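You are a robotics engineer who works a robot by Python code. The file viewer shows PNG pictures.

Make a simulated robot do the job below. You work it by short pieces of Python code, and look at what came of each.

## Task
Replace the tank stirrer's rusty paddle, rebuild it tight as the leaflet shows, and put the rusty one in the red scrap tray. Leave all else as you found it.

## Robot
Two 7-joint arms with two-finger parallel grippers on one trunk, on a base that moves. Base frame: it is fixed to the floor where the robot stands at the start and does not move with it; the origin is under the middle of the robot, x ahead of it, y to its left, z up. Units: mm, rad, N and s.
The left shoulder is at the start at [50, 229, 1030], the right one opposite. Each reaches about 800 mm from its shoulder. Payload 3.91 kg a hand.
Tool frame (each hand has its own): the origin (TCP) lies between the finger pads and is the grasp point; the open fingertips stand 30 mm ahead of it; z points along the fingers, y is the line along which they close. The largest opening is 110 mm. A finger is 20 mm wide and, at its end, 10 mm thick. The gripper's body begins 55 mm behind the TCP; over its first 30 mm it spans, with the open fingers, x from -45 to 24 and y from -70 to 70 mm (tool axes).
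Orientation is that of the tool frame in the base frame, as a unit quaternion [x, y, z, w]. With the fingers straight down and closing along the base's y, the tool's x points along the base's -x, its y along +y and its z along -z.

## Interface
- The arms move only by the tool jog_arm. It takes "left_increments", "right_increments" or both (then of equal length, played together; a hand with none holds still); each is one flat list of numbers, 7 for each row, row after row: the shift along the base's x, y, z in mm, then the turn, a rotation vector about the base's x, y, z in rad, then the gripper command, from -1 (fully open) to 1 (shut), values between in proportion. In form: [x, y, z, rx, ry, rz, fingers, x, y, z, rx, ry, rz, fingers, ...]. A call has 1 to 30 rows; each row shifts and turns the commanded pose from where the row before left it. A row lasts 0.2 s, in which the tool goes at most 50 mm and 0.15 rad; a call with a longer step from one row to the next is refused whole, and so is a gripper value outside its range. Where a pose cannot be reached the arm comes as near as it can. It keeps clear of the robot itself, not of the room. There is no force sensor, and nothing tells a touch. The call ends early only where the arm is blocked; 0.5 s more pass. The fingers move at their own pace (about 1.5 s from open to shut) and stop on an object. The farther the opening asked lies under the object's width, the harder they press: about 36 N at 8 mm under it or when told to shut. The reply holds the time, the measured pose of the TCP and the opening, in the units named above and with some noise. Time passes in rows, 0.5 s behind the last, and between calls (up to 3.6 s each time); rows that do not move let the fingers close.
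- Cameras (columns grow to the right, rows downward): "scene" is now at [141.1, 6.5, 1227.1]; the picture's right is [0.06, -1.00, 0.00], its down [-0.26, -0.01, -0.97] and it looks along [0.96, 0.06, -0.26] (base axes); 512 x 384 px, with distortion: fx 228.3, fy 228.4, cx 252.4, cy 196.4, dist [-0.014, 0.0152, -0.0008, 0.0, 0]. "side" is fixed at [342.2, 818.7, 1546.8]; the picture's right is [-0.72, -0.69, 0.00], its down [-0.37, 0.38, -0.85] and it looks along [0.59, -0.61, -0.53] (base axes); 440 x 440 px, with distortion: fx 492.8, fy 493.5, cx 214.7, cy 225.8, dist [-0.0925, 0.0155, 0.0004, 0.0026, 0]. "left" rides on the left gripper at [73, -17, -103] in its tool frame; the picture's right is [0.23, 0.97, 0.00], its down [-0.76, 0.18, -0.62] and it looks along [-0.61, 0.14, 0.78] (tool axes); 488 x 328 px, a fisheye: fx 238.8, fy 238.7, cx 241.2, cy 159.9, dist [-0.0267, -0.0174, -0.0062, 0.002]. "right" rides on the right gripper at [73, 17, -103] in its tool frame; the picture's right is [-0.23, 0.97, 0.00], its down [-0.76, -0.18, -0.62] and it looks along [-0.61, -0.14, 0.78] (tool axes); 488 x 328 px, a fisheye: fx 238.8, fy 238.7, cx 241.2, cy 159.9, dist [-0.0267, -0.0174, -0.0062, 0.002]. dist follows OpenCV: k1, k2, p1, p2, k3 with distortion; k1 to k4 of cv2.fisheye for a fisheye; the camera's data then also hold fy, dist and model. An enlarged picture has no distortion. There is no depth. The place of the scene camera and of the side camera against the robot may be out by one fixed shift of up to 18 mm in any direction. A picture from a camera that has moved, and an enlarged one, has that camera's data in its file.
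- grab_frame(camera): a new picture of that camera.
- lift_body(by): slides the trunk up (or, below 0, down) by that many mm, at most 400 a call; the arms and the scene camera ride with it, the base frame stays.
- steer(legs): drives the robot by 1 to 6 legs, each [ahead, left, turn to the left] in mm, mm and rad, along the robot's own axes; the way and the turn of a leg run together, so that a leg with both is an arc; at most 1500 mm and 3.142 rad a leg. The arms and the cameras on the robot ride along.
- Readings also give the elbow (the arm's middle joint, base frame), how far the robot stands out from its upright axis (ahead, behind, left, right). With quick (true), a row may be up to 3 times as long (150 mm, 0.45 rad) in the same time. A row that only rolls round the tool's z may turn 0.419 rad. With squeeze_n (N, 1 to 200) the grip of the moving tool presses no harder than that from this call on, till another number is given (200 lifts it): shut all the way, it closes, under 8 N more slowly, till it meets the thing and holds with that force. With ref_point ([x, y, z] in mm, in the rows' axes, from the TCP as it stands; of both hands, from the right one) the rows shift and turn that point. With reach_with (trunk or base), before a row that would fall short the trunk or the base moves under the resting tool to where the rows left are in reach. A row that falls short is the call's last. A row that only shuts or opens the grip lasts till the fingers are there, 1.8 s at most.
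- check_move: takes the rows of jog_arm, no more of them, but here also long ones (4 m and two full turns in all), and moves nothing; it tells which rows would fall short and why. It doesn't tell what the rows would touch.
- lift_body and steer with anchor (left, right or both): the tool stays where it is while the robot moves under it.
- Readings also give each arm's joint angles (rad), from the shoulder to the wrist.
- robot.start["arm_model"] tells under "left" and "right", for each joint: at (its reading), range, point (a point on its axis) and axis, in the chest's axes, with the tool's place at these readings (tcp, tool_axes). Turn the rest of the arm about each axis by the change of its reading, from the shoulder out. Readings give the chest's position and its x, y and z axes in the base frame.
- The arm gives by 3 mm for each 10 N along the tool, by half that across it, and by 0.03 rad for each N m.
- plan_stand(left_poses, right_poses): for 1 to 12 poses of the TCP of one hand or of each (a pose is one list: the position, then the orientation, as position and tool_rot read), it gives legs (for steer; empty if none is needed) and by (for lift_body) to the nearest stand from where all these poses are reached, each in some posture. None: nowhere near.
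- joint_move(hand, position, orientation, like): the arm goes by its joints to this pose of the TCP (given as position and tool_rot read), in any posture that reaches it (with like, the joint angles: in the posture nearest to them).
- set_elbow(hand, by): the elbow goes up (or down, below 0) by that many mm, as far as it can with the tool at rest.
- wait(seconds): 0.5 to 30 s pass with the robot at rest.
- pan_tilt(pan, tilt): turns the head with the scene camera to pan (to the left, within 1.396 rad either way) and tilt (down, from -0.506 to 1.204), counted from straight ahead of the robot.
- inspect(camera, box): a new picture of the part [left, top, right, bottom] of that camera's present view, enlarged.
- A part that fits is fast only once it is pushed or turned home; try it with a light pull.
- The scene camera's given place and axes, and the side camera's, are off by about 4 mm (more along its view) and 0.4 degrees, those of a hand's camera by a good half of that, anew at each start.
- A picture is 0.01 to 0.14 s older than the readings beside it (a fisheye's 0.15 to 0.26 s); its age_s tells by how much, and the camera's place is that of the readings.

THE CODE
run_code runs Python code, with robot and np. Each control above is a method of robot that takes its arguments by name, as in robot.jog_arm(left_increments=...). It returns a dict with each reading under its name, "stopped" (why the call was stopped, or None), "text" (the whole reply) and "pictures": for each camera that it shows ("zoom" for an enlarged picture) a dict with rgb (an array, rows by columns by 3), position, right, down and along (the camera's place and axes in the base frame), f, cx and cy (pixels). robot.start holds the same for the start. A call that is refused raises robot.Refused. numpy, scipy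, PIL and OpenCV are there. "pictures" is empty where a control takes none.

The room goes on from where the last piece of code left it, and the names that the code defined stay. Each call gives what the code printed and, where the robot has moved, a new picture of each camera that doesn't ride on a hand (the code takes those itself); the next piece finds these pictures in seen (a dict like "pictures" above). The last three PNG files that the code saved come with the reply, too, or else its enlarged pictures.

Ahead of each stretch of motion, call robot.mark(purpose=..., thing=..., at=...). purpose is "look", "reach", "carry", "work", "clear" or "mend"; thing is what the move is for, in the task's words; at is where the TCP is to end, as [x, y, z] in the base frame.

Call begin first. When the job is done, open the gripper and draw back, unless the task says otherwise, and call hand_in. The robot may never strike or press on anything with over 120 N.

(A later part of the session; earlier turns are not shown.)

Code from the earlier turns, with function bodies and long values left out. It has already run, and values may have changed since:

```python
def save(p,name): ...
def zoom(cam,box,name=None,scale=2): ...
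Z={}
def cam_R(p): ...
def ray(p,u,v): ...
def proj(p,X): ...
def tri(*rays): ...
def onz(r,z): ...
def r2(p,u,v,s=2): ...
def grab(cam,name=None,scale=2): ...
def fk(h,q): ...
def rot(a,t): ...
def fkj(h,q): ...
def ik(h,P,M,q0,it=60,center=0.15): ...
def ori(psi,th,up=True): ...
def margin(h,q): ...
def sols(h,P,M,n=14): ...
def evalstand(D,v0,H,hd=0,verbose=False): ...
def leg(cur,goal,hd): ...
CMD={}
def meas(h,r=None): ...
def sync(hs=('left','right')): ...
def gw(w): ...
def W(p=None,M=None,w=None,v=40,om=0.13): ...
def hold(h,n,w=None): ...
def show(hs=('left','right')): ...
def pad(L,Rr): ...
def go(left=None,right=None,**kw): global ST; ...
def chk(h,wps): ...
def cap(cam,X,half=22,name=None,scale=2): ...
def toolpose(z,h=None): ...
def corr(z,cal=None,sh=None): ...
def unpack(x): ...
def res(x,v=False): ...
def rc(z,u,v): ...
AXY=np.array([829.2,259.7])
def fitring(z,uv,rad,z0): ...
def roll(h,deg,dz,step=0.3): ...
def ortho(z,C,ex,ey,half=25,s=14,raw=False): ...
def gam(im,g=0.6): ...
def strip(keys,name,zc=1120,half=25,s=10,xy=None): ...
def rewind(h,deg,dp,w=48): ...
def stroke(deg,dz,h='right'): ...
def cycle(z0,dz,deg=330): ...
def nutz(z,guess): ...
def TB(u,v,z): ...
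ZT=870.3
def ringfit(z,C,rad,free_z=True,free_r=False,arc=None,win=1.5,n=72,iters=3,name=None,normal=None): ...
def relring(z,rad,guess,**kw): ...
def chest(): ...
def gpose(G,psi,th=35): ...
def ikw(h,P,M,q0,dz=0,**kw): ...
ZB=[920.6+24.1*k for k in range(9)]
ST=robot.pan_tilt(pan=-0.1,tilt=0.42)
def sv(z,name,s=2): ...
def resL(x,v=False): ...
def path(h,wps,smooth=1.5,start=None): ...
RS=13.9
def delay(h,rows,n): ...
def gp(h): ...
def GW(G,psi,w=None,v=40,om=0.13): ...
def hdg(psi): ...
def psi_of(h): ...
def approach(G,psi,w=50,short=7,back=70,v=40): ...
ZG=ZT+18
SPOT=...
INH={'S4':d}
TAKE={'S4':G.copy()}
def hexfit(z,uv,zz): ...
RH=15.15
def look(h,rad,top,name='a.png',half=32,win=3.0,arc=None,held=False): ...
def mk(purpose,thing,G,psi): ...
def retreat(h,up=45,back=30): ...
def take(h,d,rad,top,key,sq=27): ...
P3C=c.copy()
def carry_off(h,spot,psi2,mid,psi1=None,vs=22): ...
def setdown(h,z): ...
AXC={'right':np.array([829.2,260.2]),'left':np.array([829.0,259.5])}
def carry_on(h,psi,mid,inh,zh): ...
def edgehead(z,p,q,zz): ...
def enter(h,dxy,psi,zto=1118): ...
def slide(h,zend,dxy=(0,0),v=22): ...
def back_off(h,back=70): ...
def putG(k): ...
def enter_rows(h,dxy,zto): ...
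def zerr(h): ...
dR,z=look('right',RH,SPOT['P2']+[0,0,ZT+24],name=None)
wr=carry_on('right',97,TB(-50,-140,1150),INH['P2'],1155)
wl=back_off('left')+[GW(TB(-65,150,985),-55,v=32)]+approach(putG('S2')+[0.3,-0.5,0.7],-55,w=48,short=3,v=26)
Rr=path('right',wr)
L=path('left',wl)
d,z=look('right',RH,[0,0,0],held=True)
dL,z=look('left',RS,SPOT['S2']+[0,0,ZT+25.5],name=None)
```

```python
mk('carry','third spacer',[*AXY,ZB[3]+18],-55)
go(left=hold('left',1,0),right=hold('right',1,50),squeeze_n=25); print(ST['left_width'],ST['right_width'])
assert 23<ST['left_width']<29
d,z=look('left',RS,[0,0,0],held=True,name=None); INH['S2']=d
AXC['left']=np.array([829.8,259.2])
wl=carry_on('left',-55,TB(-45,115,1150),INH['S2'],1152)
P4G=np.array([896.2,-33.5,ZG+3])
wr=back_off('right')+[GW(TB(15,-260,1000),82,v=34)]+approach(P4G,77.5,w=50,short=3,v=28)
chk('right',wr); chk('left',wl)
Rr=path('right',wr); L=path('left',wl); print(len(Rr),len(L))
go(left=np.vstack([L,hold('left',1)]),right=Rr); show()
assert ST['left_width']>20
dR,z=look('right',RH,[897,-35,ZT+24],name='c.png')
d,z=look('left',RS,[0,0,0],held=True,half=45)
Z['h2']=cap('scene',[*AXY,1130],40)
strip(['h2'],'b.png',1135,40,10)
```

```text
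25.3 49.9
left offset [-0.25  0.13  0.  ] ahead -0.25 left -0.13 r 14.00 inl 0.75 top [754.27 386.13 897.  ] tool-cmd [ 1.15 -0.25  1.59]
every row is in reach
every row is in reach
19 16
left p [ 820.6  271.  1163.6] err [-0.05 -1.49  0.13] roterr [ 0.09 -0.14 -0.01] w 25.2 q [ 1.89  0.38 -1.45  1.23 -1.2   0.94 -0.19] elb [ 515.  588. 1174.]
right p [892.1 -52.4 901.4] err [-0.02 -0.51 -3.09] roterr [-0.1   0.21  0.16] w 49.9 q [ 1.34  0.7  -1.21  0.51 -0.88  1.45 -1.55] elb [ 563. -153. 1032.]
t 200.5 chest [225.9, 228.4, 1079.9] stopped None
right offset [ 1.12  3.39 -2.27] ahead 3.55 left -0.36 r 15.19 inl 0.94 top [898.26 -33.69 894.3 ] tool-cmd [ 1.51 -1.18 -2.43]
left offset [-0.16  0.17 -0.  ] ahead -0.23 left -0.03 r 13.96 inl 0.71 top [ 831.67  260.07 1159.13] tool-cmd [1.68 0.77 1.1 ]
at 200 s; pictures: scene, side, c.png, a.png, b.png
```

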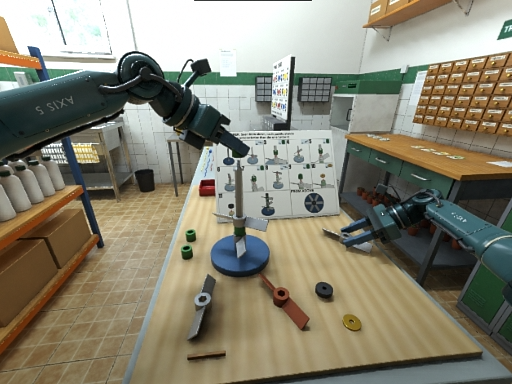

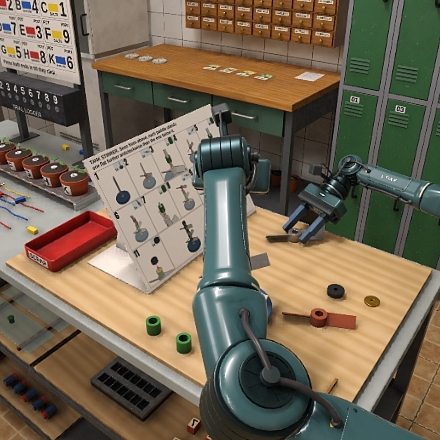

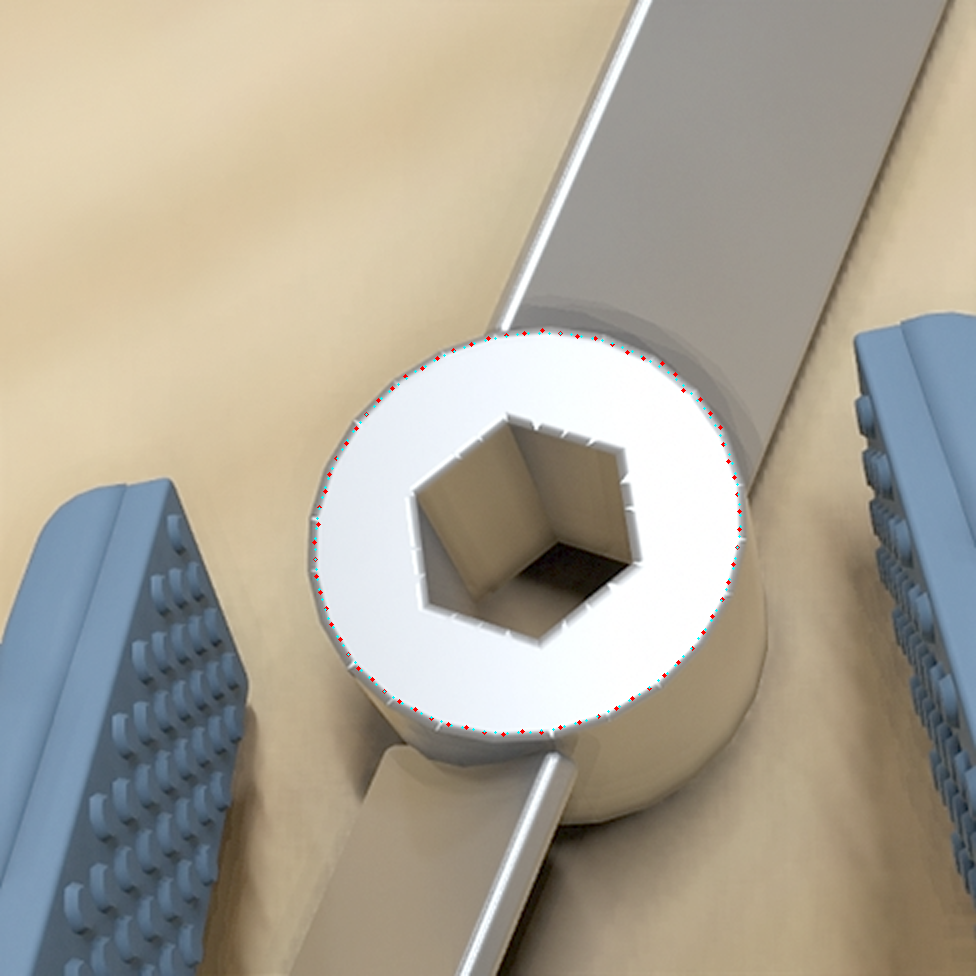

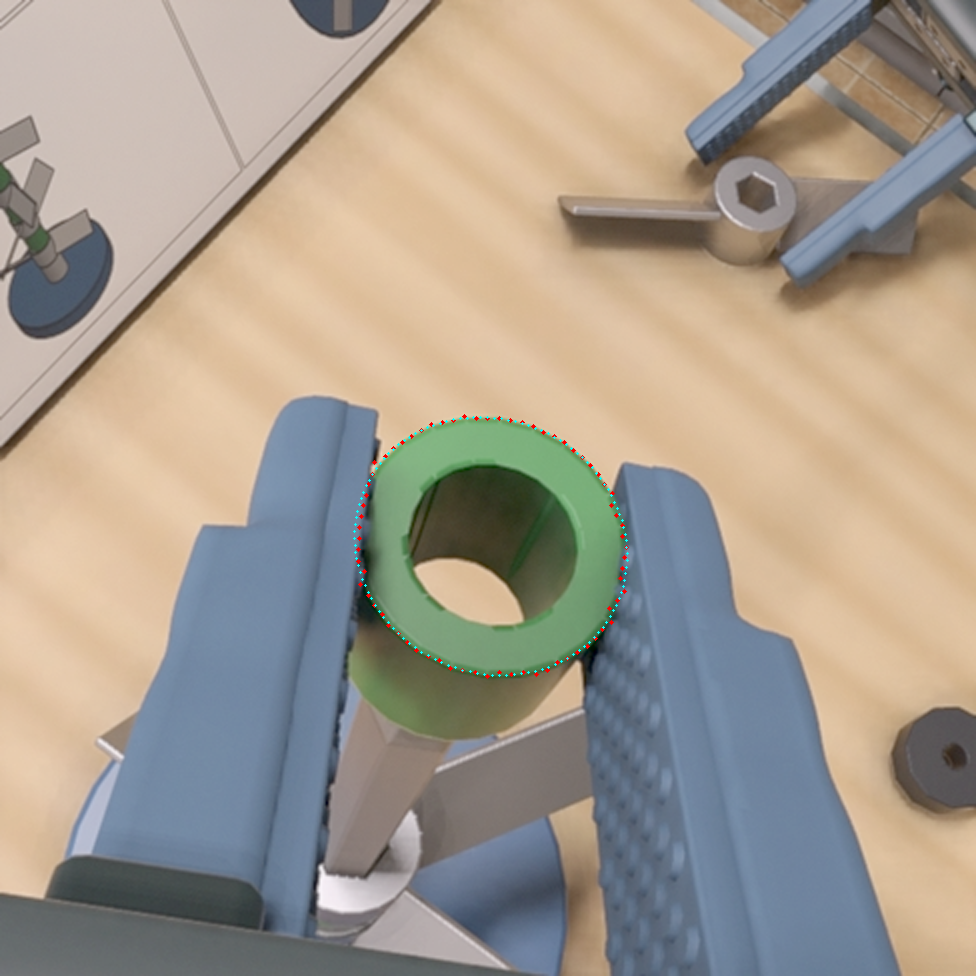

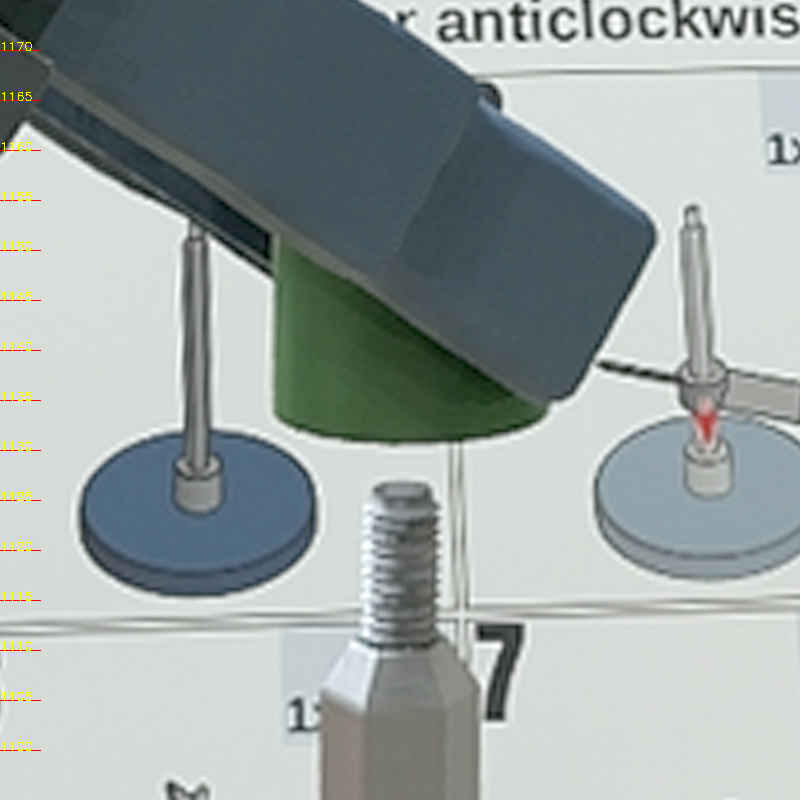

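```python
go(left=enter_rows('left',[-1.0,0.9],1115),right=path('right',[W(CMD['right'][0]+dR*[0.8,0.8,0.8],v=4)])); show()
d,z=look('left',RS,[0,0,0],held=True,name=None)
assert zerr('left')<4 and np.abs(d-INH['S2']).max()<1.2
print(TAKE['S2'])
slide('left',TAKE['S2'][2]-0.8)
d,z=look('left',RS,[0,0,0],held=True)
Z['h2']=cap('scene',[*AXY,1000],40); Z['h4']=cap('scene',[*P3C[:2],885],80,'c.png')
strip(['h2'],'b.png',1000,40,8)
G3=np.array([675.5,324.5,ZG+0.5]); z3=ori(26.5,35)[:,2]
wl=back_off('left',60)+[GW(TB(-110,95,1020),-15,v=30,om=0.11),GW(G3+[-12,-5,60],26.5,50,v=26,om=0.11),GW(G3-4*z3+[0,0,14],26.5,v=18),GW(G3-4*z3,26.5,v=8)]
chk('left',wl)
```

```text
left p [ 818.9  271.  1127. ] err [-0.75 -2.39  0.53] roterr [ 0.09 -0.14 -0.01] w 25.2 q [ 1.84  0.41 -1.48  1.31 -1.24  0.87 -0.17] elb [ 519.  599. 1157.]
right p [893.  -48.9 899.8] err [-0.02  0.28 -2.88] roterr [-0.07  0.1   0.01] w 49.9 q [ 1.34  0.7  -1.21  0.51 -0.88  1.45 -1.54] elb [ 564. -151. 1031.]
t 201.9 chest [225.9, 228.4, 1079.9] stopped None
left offset [-0.23  0.14 -0.  ] ahead -0.25 left -0.10 r 13.99 inl 0.76 top [ 829.47  260.02 1123.11] tool-cmd [ 0.57 -0.15  2.12]
[ 829.14  259.53 1010.31]
left p [ 820.9  272.7 1022. ] err [ 1.25 -0.69  1.01] roterr [ 0.06 -0.18  0.29] w 25.2 q [ 1.7   0.47 -1.59  1.44 -1.33  0.67 -0.16] elb [ 520.  614. 1118.]
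t 203.8 chest [226.1, 228.7, 1076.8] stopped None
left offset [-0.17  0.16  0.  ] ahead -0.23 left -0.04 r 13.94 inl 0.40 top [ 828.37  261.62 1016.97] tool-cmd [-0.59  1.41  1.48]
every row is in reach
at 204 s; pictures: scene, side, a.png, c.png, b.png
```

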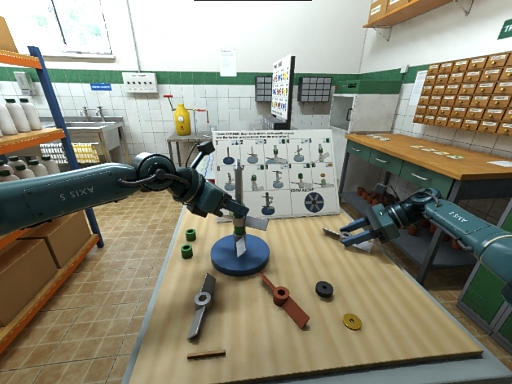

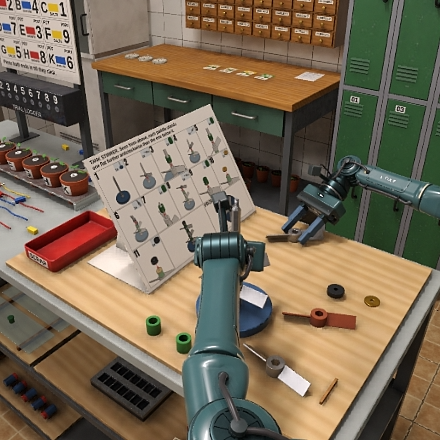

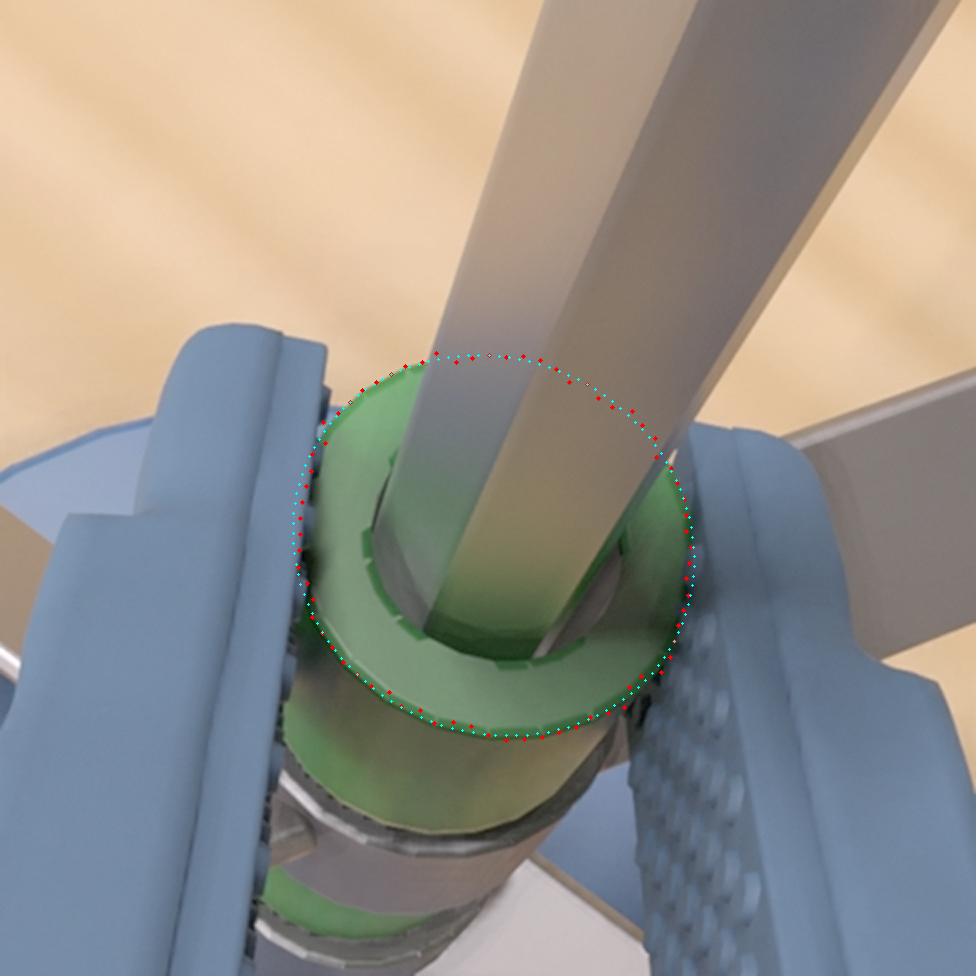

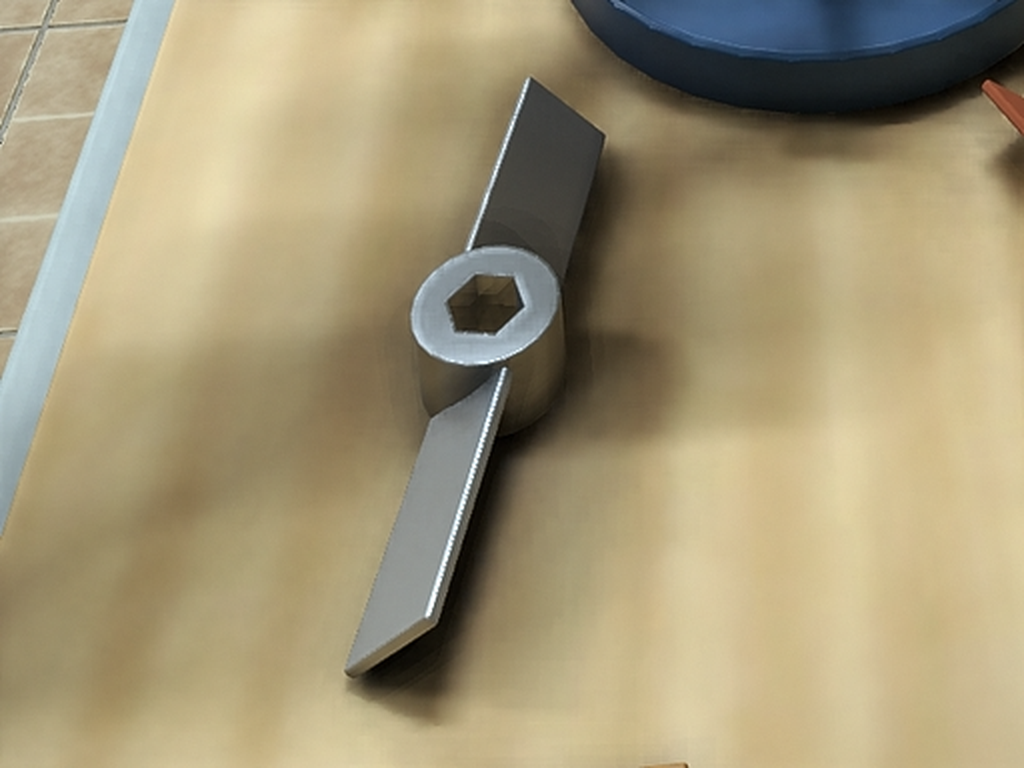

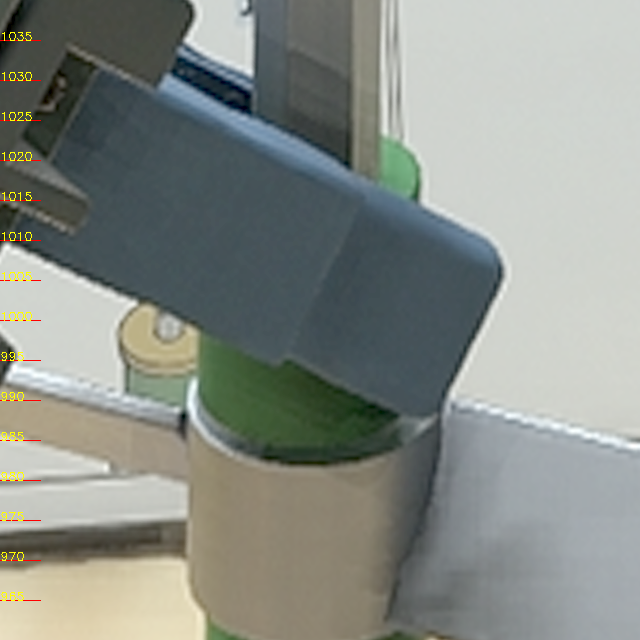

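```python
mk('clear','third spacer',gp('left')+[-28,40,34],-55)
go(left=hold('left',1,50))
mk('reach','third paddle',G3,26.5)
ok=go(left=path('left',wl)); show(['left'])
dL,z=look('left',RH,[*P3C[:2],ZT+25.5],win=4)
Z['h4']=cap('scene',[*P3C[:2],885],80,'c.png')
```

```text
left p [656.7 313.9 902.7] err [-1.21 -1.83  0.13] roterr [0.06 0.09 0.12] w 50.2 q [ 1.88  0.09 -2.05  2.05 -2.2   1.71  2.37] elb [ 546.  504. 1164.]
t 209.4 chest [226.1, 228.9, 1079.3] stopped None
left offset [ 3.39  1.99 -3.32] ahead 3.93 left 0.25 r 14.96 inl 0.83 top [674.49 324.87 895.8 ] tool-cmd [-1.41 -0.22  2.07]
at 209 s; pictures: scene, side, a.png, c.png
```

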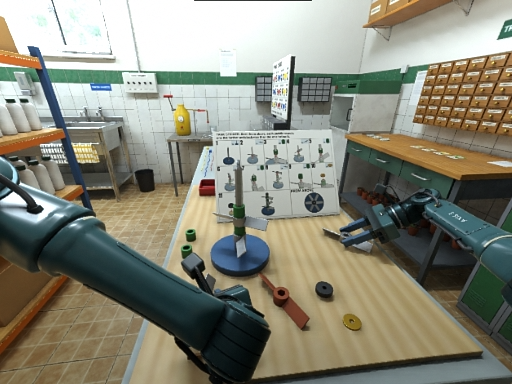

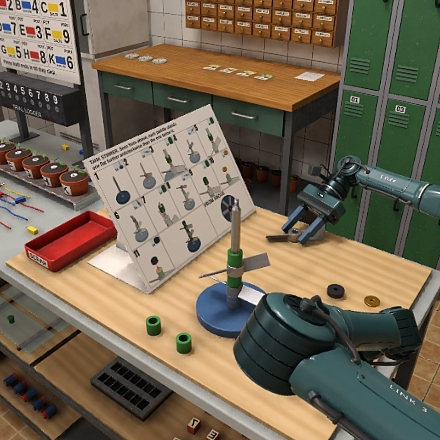

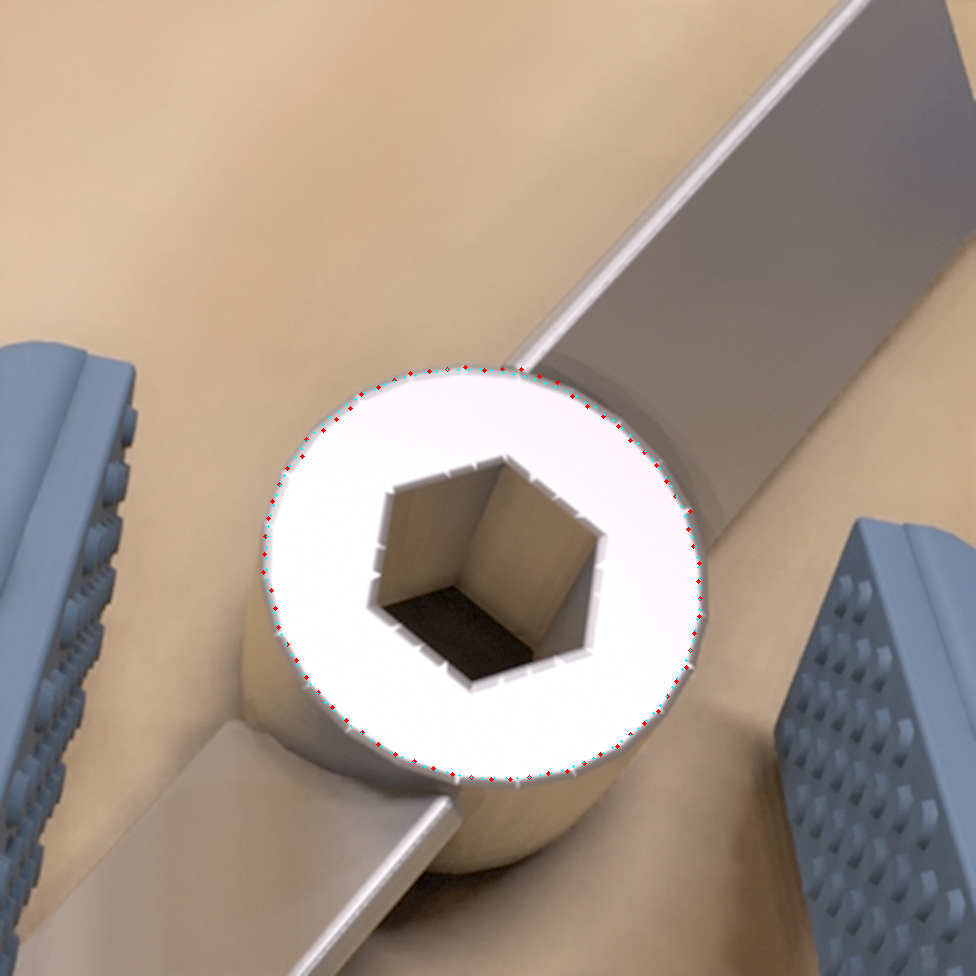

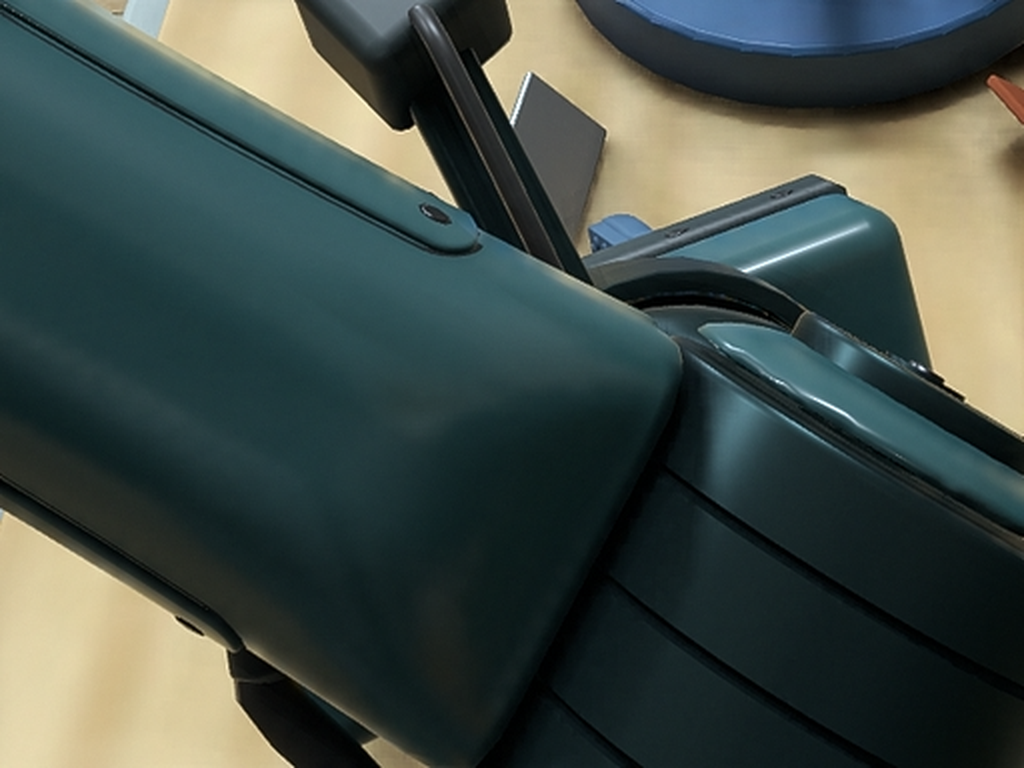

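```python
take('left',dL*[0.85,0.85,0.75],RH,[*P3C[:2],ZT+25.5],'P3b',sq=30)
assert 26<ST['left_width']<31
mk('carry','third paddle',[*AXY,ZB[4]+18],-23)
AXC['left']=np.array([829.3,259.7])
wl=carry_on('left',-23,TB(-130,80,1150),INH['P3b'],1152)
for w_ in wl: w_['om']=0.11
chk('left',wl)
go(left=np.vstack([path('left',wl),hold('left',1)])); show(['left'])
assert ST['left_width']>24
d,z=look('left',RH,[0,0,0],held=True,half=45)
Z['h1']=cap('side',[*AXY,1130],40); Z['h2']=cap('scene',[*AXY,1130],40)
strip(['h1','h2'],'b.png',1135,40,10)
```

```text
left offset [ 1.04  1.02 -1.2 ] ahead 1.39 left 0.44 r 15.02 inl 0.85 top [675.26 325.84 895.8 ] tool-cmd [-1.16 -0.01  2.45]
width 28.7
left offset [0.08 0.61 0.  ] ahead 0.35 left 0.51 r 14.95 inl 0.76 top [674.14 325.37 896.92] tool-cmd [-1.31 -0.06  2.36]
every row is in reach
left p [ 815.2  263.2 1164.9] err [ 1.5  -2.56  1.43] roterr [ 0.45 -0.16  0.1 ] w 28.7 q [ 2.07  0.32 -1.64  1.45 -1.75  0.98  0.79] elb [ 505.  568. 1220.]
t 215.6 chest [225.0, 228.9, 1077.0] stopped None
left offset [0.37 0.45 0.  ] ahead 0.18 left 0.56 r 14.91 inl 0.81 top [ 830.49  258.87 1159.37] tool-cmd [ 1.26 -1.12  1.38]
at 216 s; pictures: scene, side, a.png, b.png
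```

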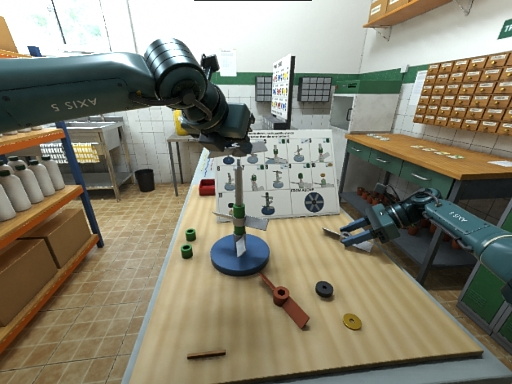

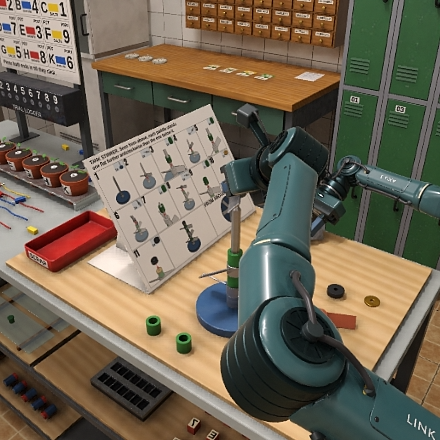

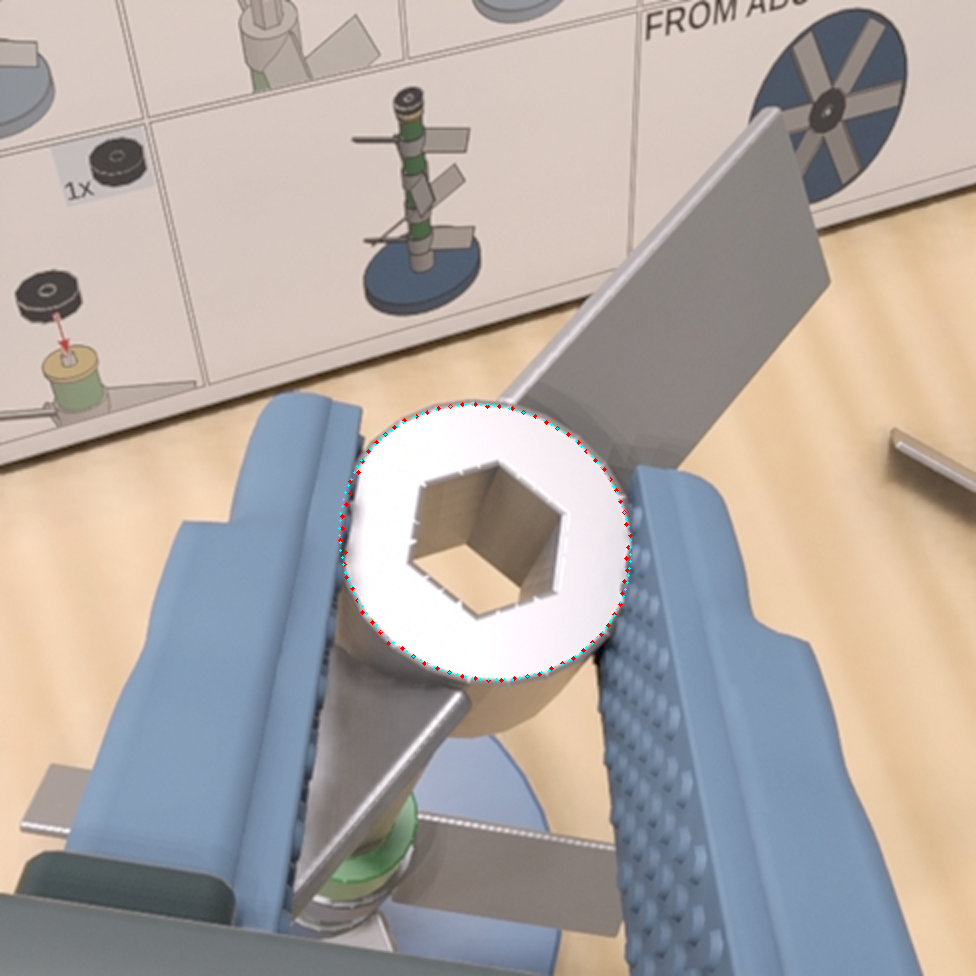

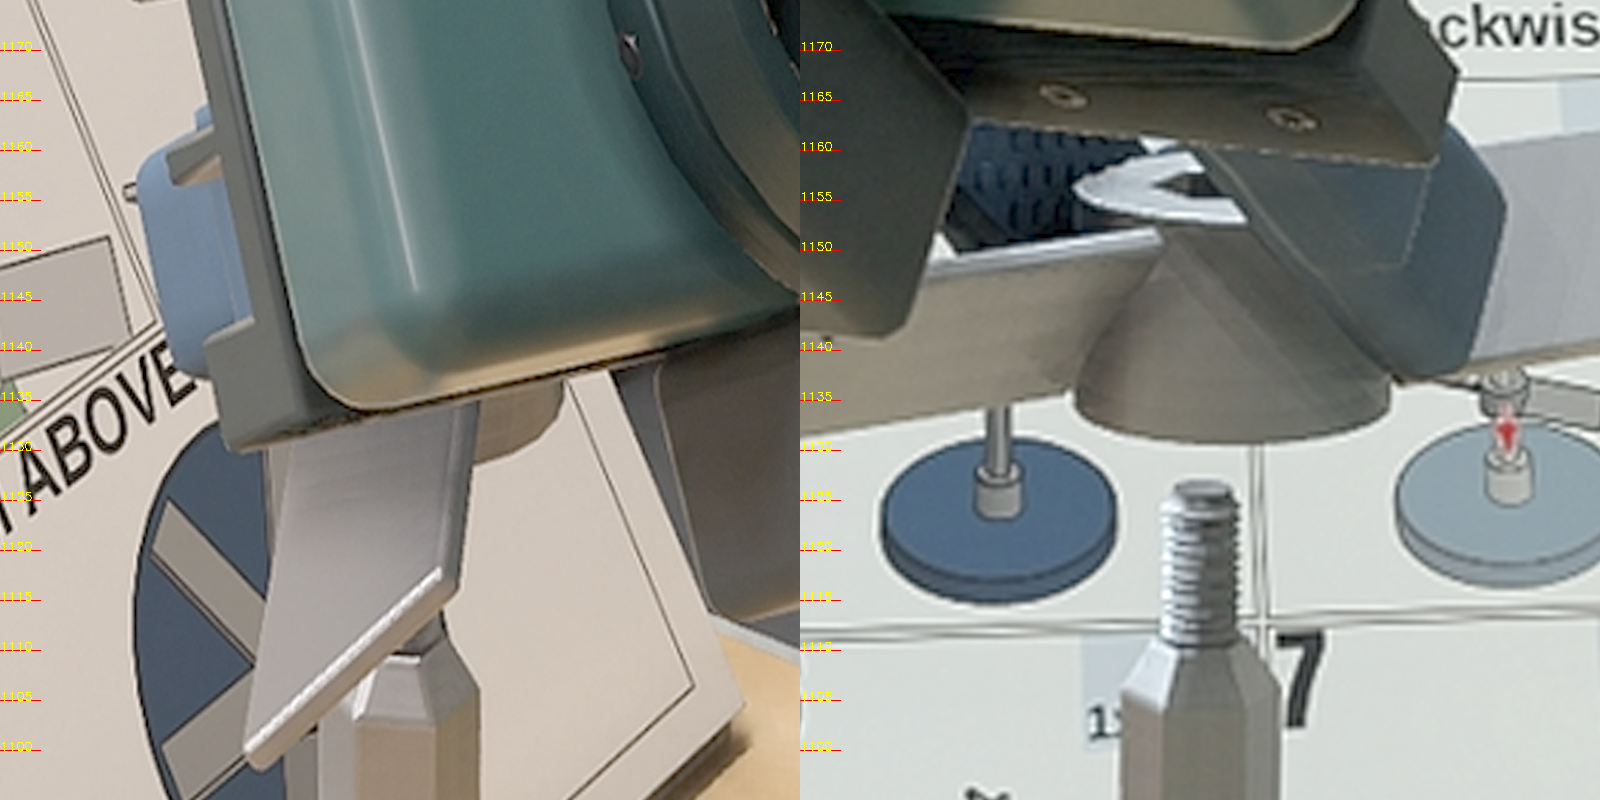

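```python
print('heading',edgehead(z,(510,400),(773,112),1157))
go(left=enter_rows('left',[-1.8,2.7],1115)); show(['left'])
d,z=look('left',RH,[0,0,0],held=True)
Z['h1']=cap('side',[*AXY,1110],40); Z['h2']=cap('scene',[*AXY,1110],40)
strip(['h1','h2'],'b.png',1110,40,10)
```

```text
heading -53.107752497332655
left p [ 812.9  267.1 1128.3] err [ 1.   -1.36  1.83] roterr [0.12 0.01 0.03] w 28.7 q [ 2.02  0.36 -1.67  1.53 -1.83  0.93  0.87] elb [ 511.  579. 1205.]
t 217.2 chest [224.9, 228.7, 1077.0] stopped None
left offset [ 0.37  0.41 -0.  ] ahead 0.18 left 0.52 r 14.87 inl 0.89 top [ 827.99  263.23 1122.28] tool-cmd [0.63 0.61 1.35]
at 217 s; pictures: scene, side, a.png, b.png
```

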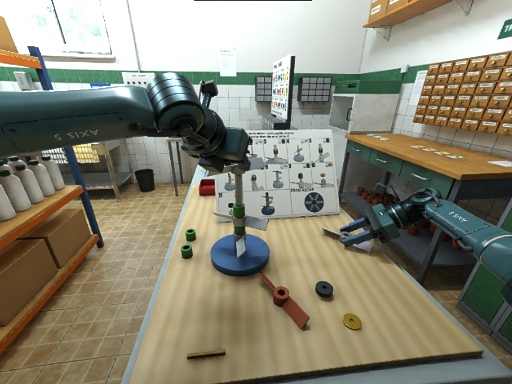

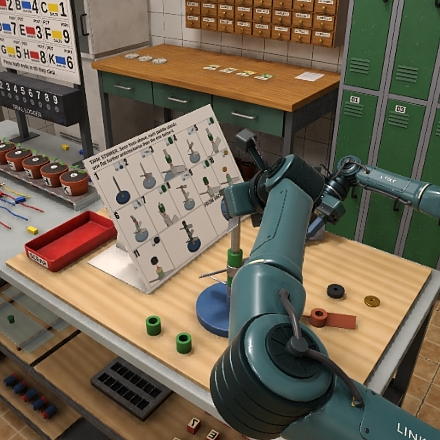

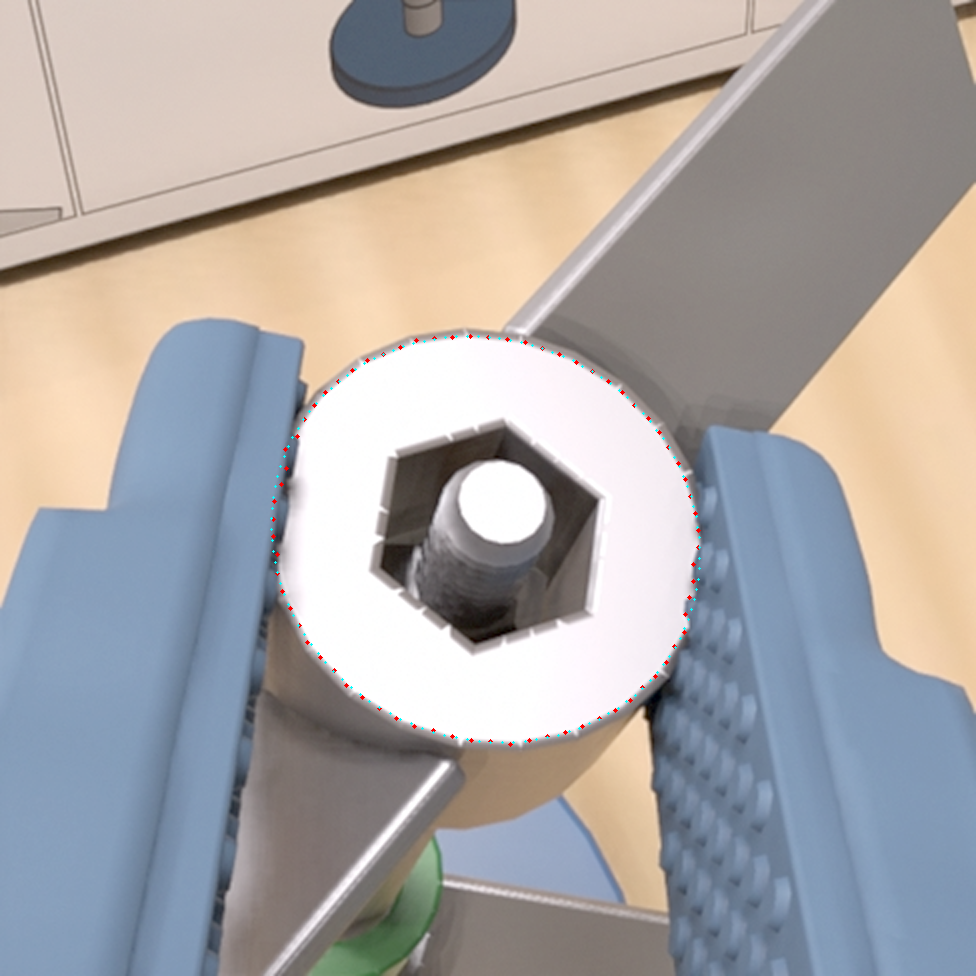

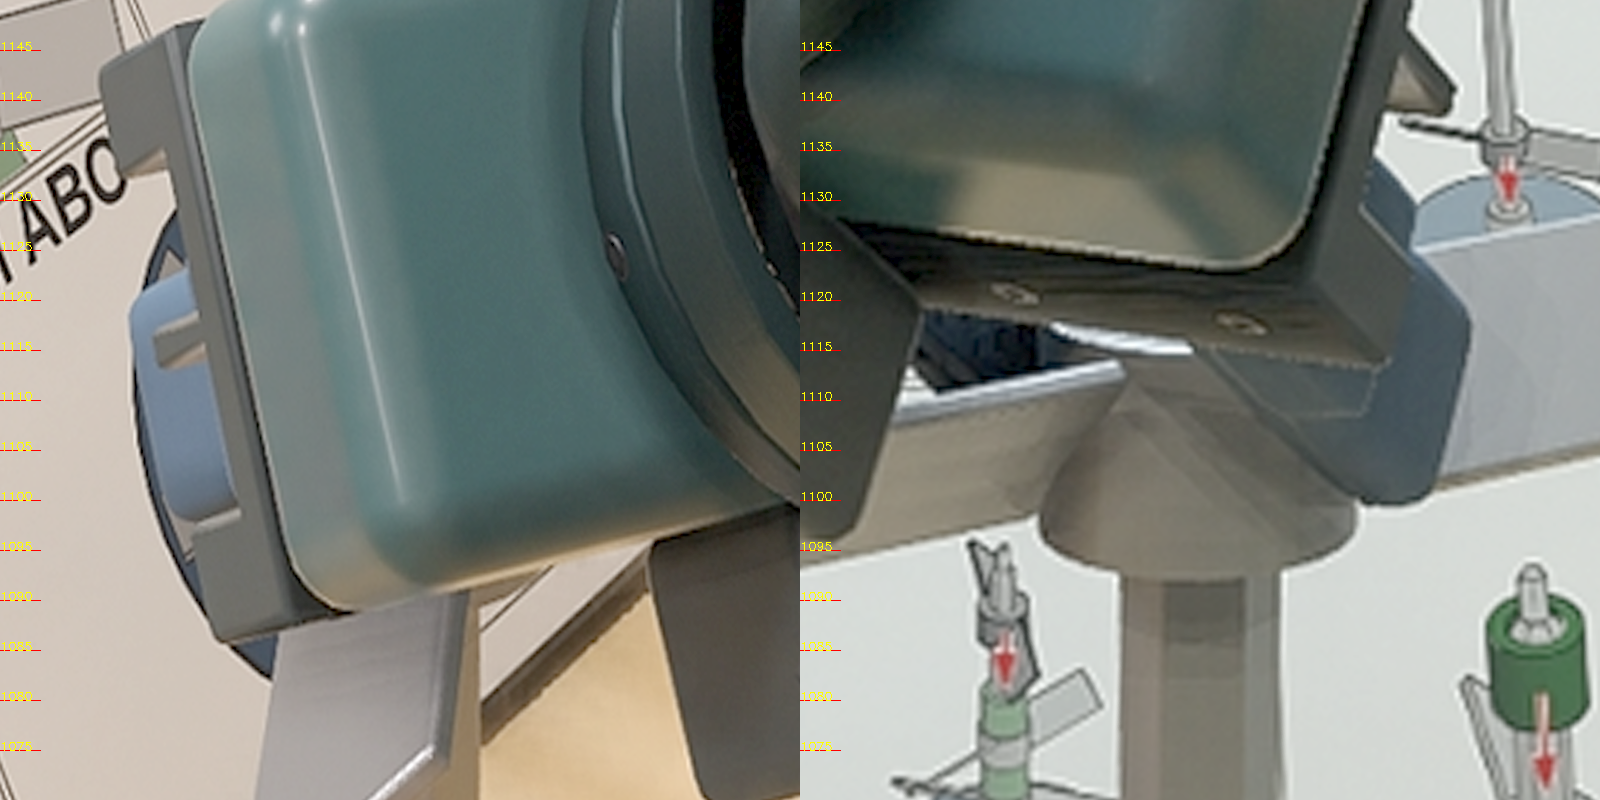

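```python
assert zerr('left')<4
slide('left',1034.7,(0.5,-0.6))
d,z=look('left',RH,[0,0,0],held=True,name='c.png')
mk('clear','third paddle',gp('left')+[-45,20,34],-23)
go(left=hold('left',1,50))
mk('reach','second spacer',putG('S3'),-55)
wl=back_off('left',60)+[GW(TB(-35,140,1072),-45,48,v=32),GW(TB(-15,175,985),-55,v=34)]+approach(putG('S3')+[-0.2,0.2,0.5],-55,w=48,short=3,back=50,v=28)
chk('left',wl)
go(left=path('left',wl)); show(['left'])
dL,z=look('left',RS,SPOT['S3']+[0,0,ZT+25.5])
Z['h2']=cap('scene',[*AXY,1000],110,'b.png')
```

```text
left p [ 812.4  266.7 1046.9] err [-0.   -1.16  0.73] roterr [ 0.1  -0.08  0.29] w 28.7 q [ 1.91  0.38 -1.75  1.64 -2.05  0.85  1.05] elb [ 516.  588. 1172.]
t 218.9 chest [224.9, 228.9, 1077.0] stopped None
left offset [ 0.38  0.41 -0.  ] ahead 0.19 left 0.53 r 14.87 inl 0.76 top [ 828.19  263.11 1042.84] tool-cmd [0.28 1.11 2.15]
every row is in reach
left p [817.2 408.3 904.7] err [ 0.41 -2.86  2.21] roterr [-0.09 -0.16  0.06] w 47.7 q [ 1.45  0.75 -1.58  1.44 -1.09  0.61 -0.69] elb [ 465.  684. 1048.]
t 223.6 chest [224.8, 229.0, 1077.1] stopped None
left offset [ 2.58 -2.61 -5.33] ahead 3.62 left 0.58 r 14.19 inl 0.97 top [830.46 394.68 895.8 ] tool-cmd [ 1.56 -0.51  4.06]
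at 224 s; pictures: scene, side, c.png, a.png, b.png
```

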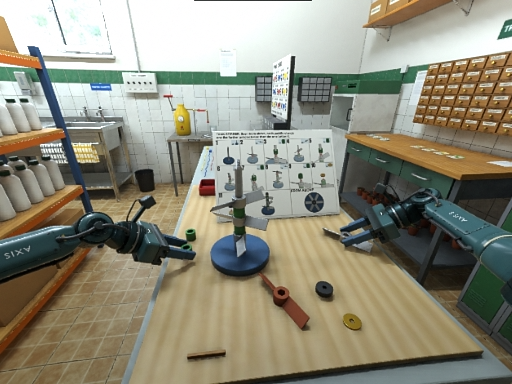

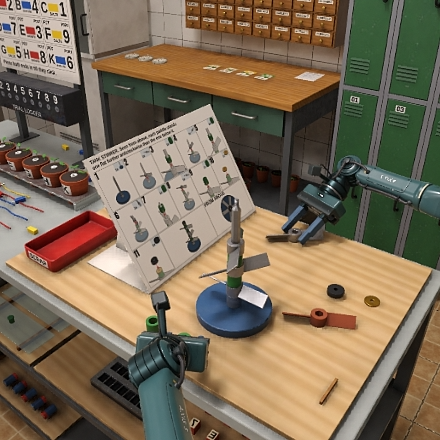

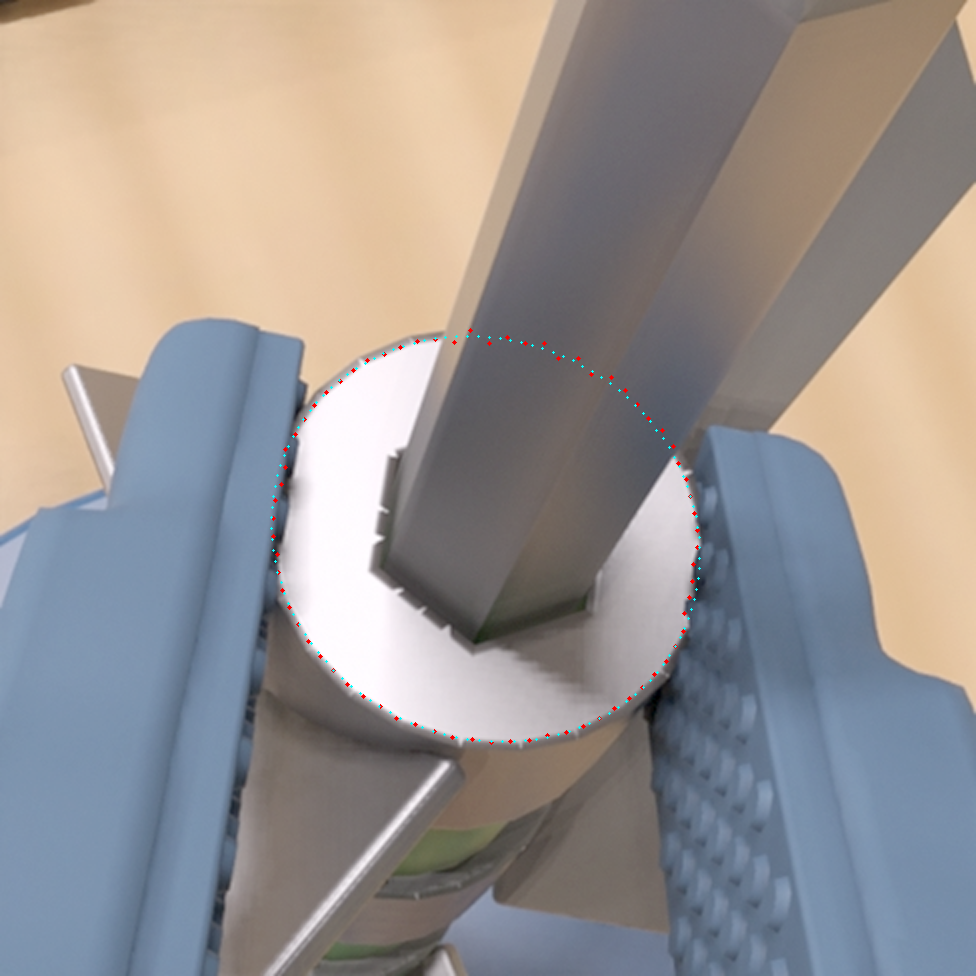

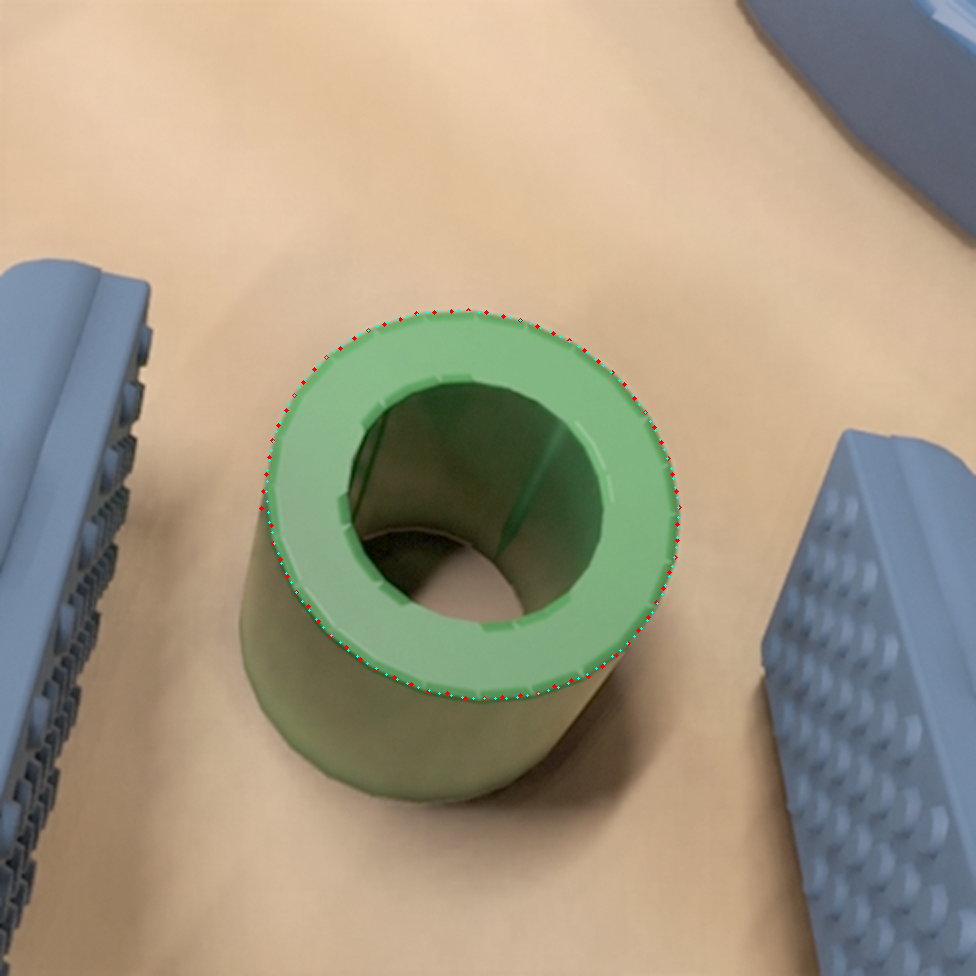

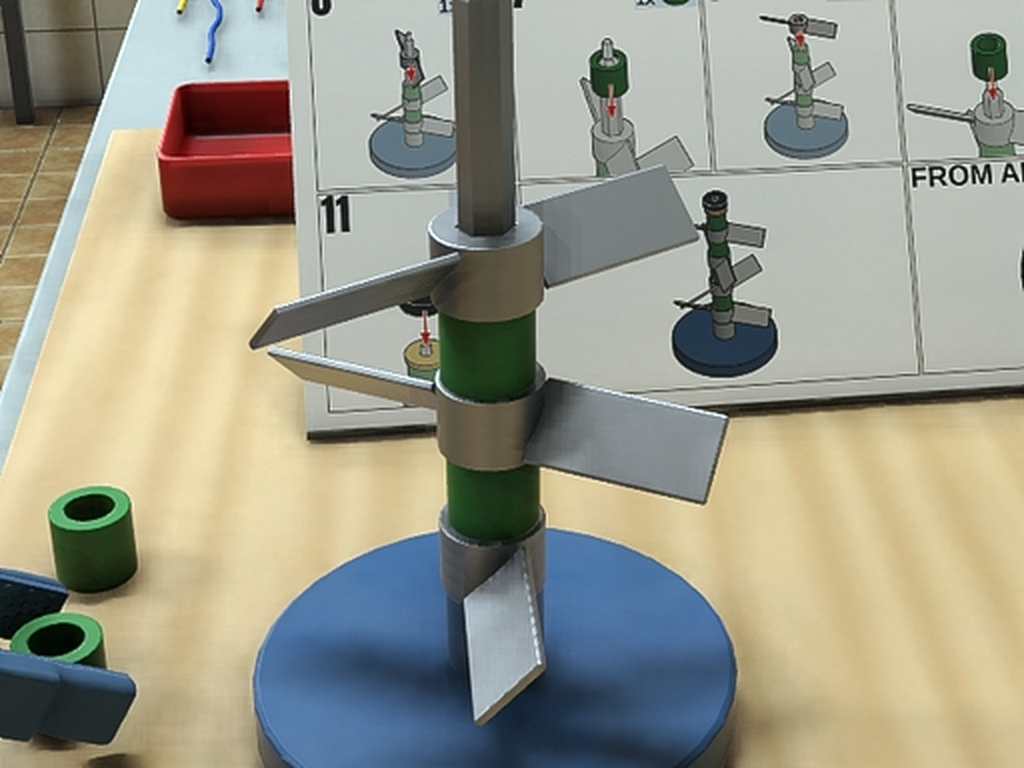

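```python
take('left',dL*[0.75,0.75,0.6],RS,SPOT['S3']+[0,0,ZT+27],'S3b',sq=25)
assert 23<ST['left_width']<29
mk('carry','second spacer',[*AXY,ZB[5]+18],-55)
AXC['left']=np.array([828.8,260.3])
wl=carry_on('left',-55,TB(10,125,1150),INH['S3b'],1152)
go(left=np.vstack([path('left',wl),hold('left',1)])); show(['left'])
assert ST['left_width']>20
d,z=look('left',RS,[0,0,0],held=True,half=45)
Z['h2']=cap('scene',[*AXY,1130],40)
strip(['h2'],'b.png',1135,40,10)
```

```text
left offset [0.49 0.26 0.28] ahead 0.07 left 0.55 r 13.88 inl 0.94 top [829.76 397.62 897.3 ] tool-cmd [0.98 1.5  3.15]
width 25.2
left offset [-0.03 -0.16  0.  ] ahead 0.11 left -0.12 r 13.97 inl 0.74 top [829.51 396.33 897.39] tool-cmd [1.23 0.51 3.64]
left p [ 819.   272.8 1163.9] err [-0.43 -1.08  0.43] roterr [-0.07 -0.11  0.11] w 25.2 q [ 1.95  0.39 -1.54  1.24 -1.11  0.9  -0.21] elb [ 511.  587. 1186.]
t 229.7 chest [225.5, 228.6, 1078.8] stopped None
left offset [ 0.04 -0.13 -0.  ] ahead 0.13 left -0.04 r 13.97 inl 0.65 top [ 830.47  259.17 1158.74] tool-cmd [ 1.52 -1.18  0.7 ]
at 230 s; pictures: scene, side, a.png, b.png
```

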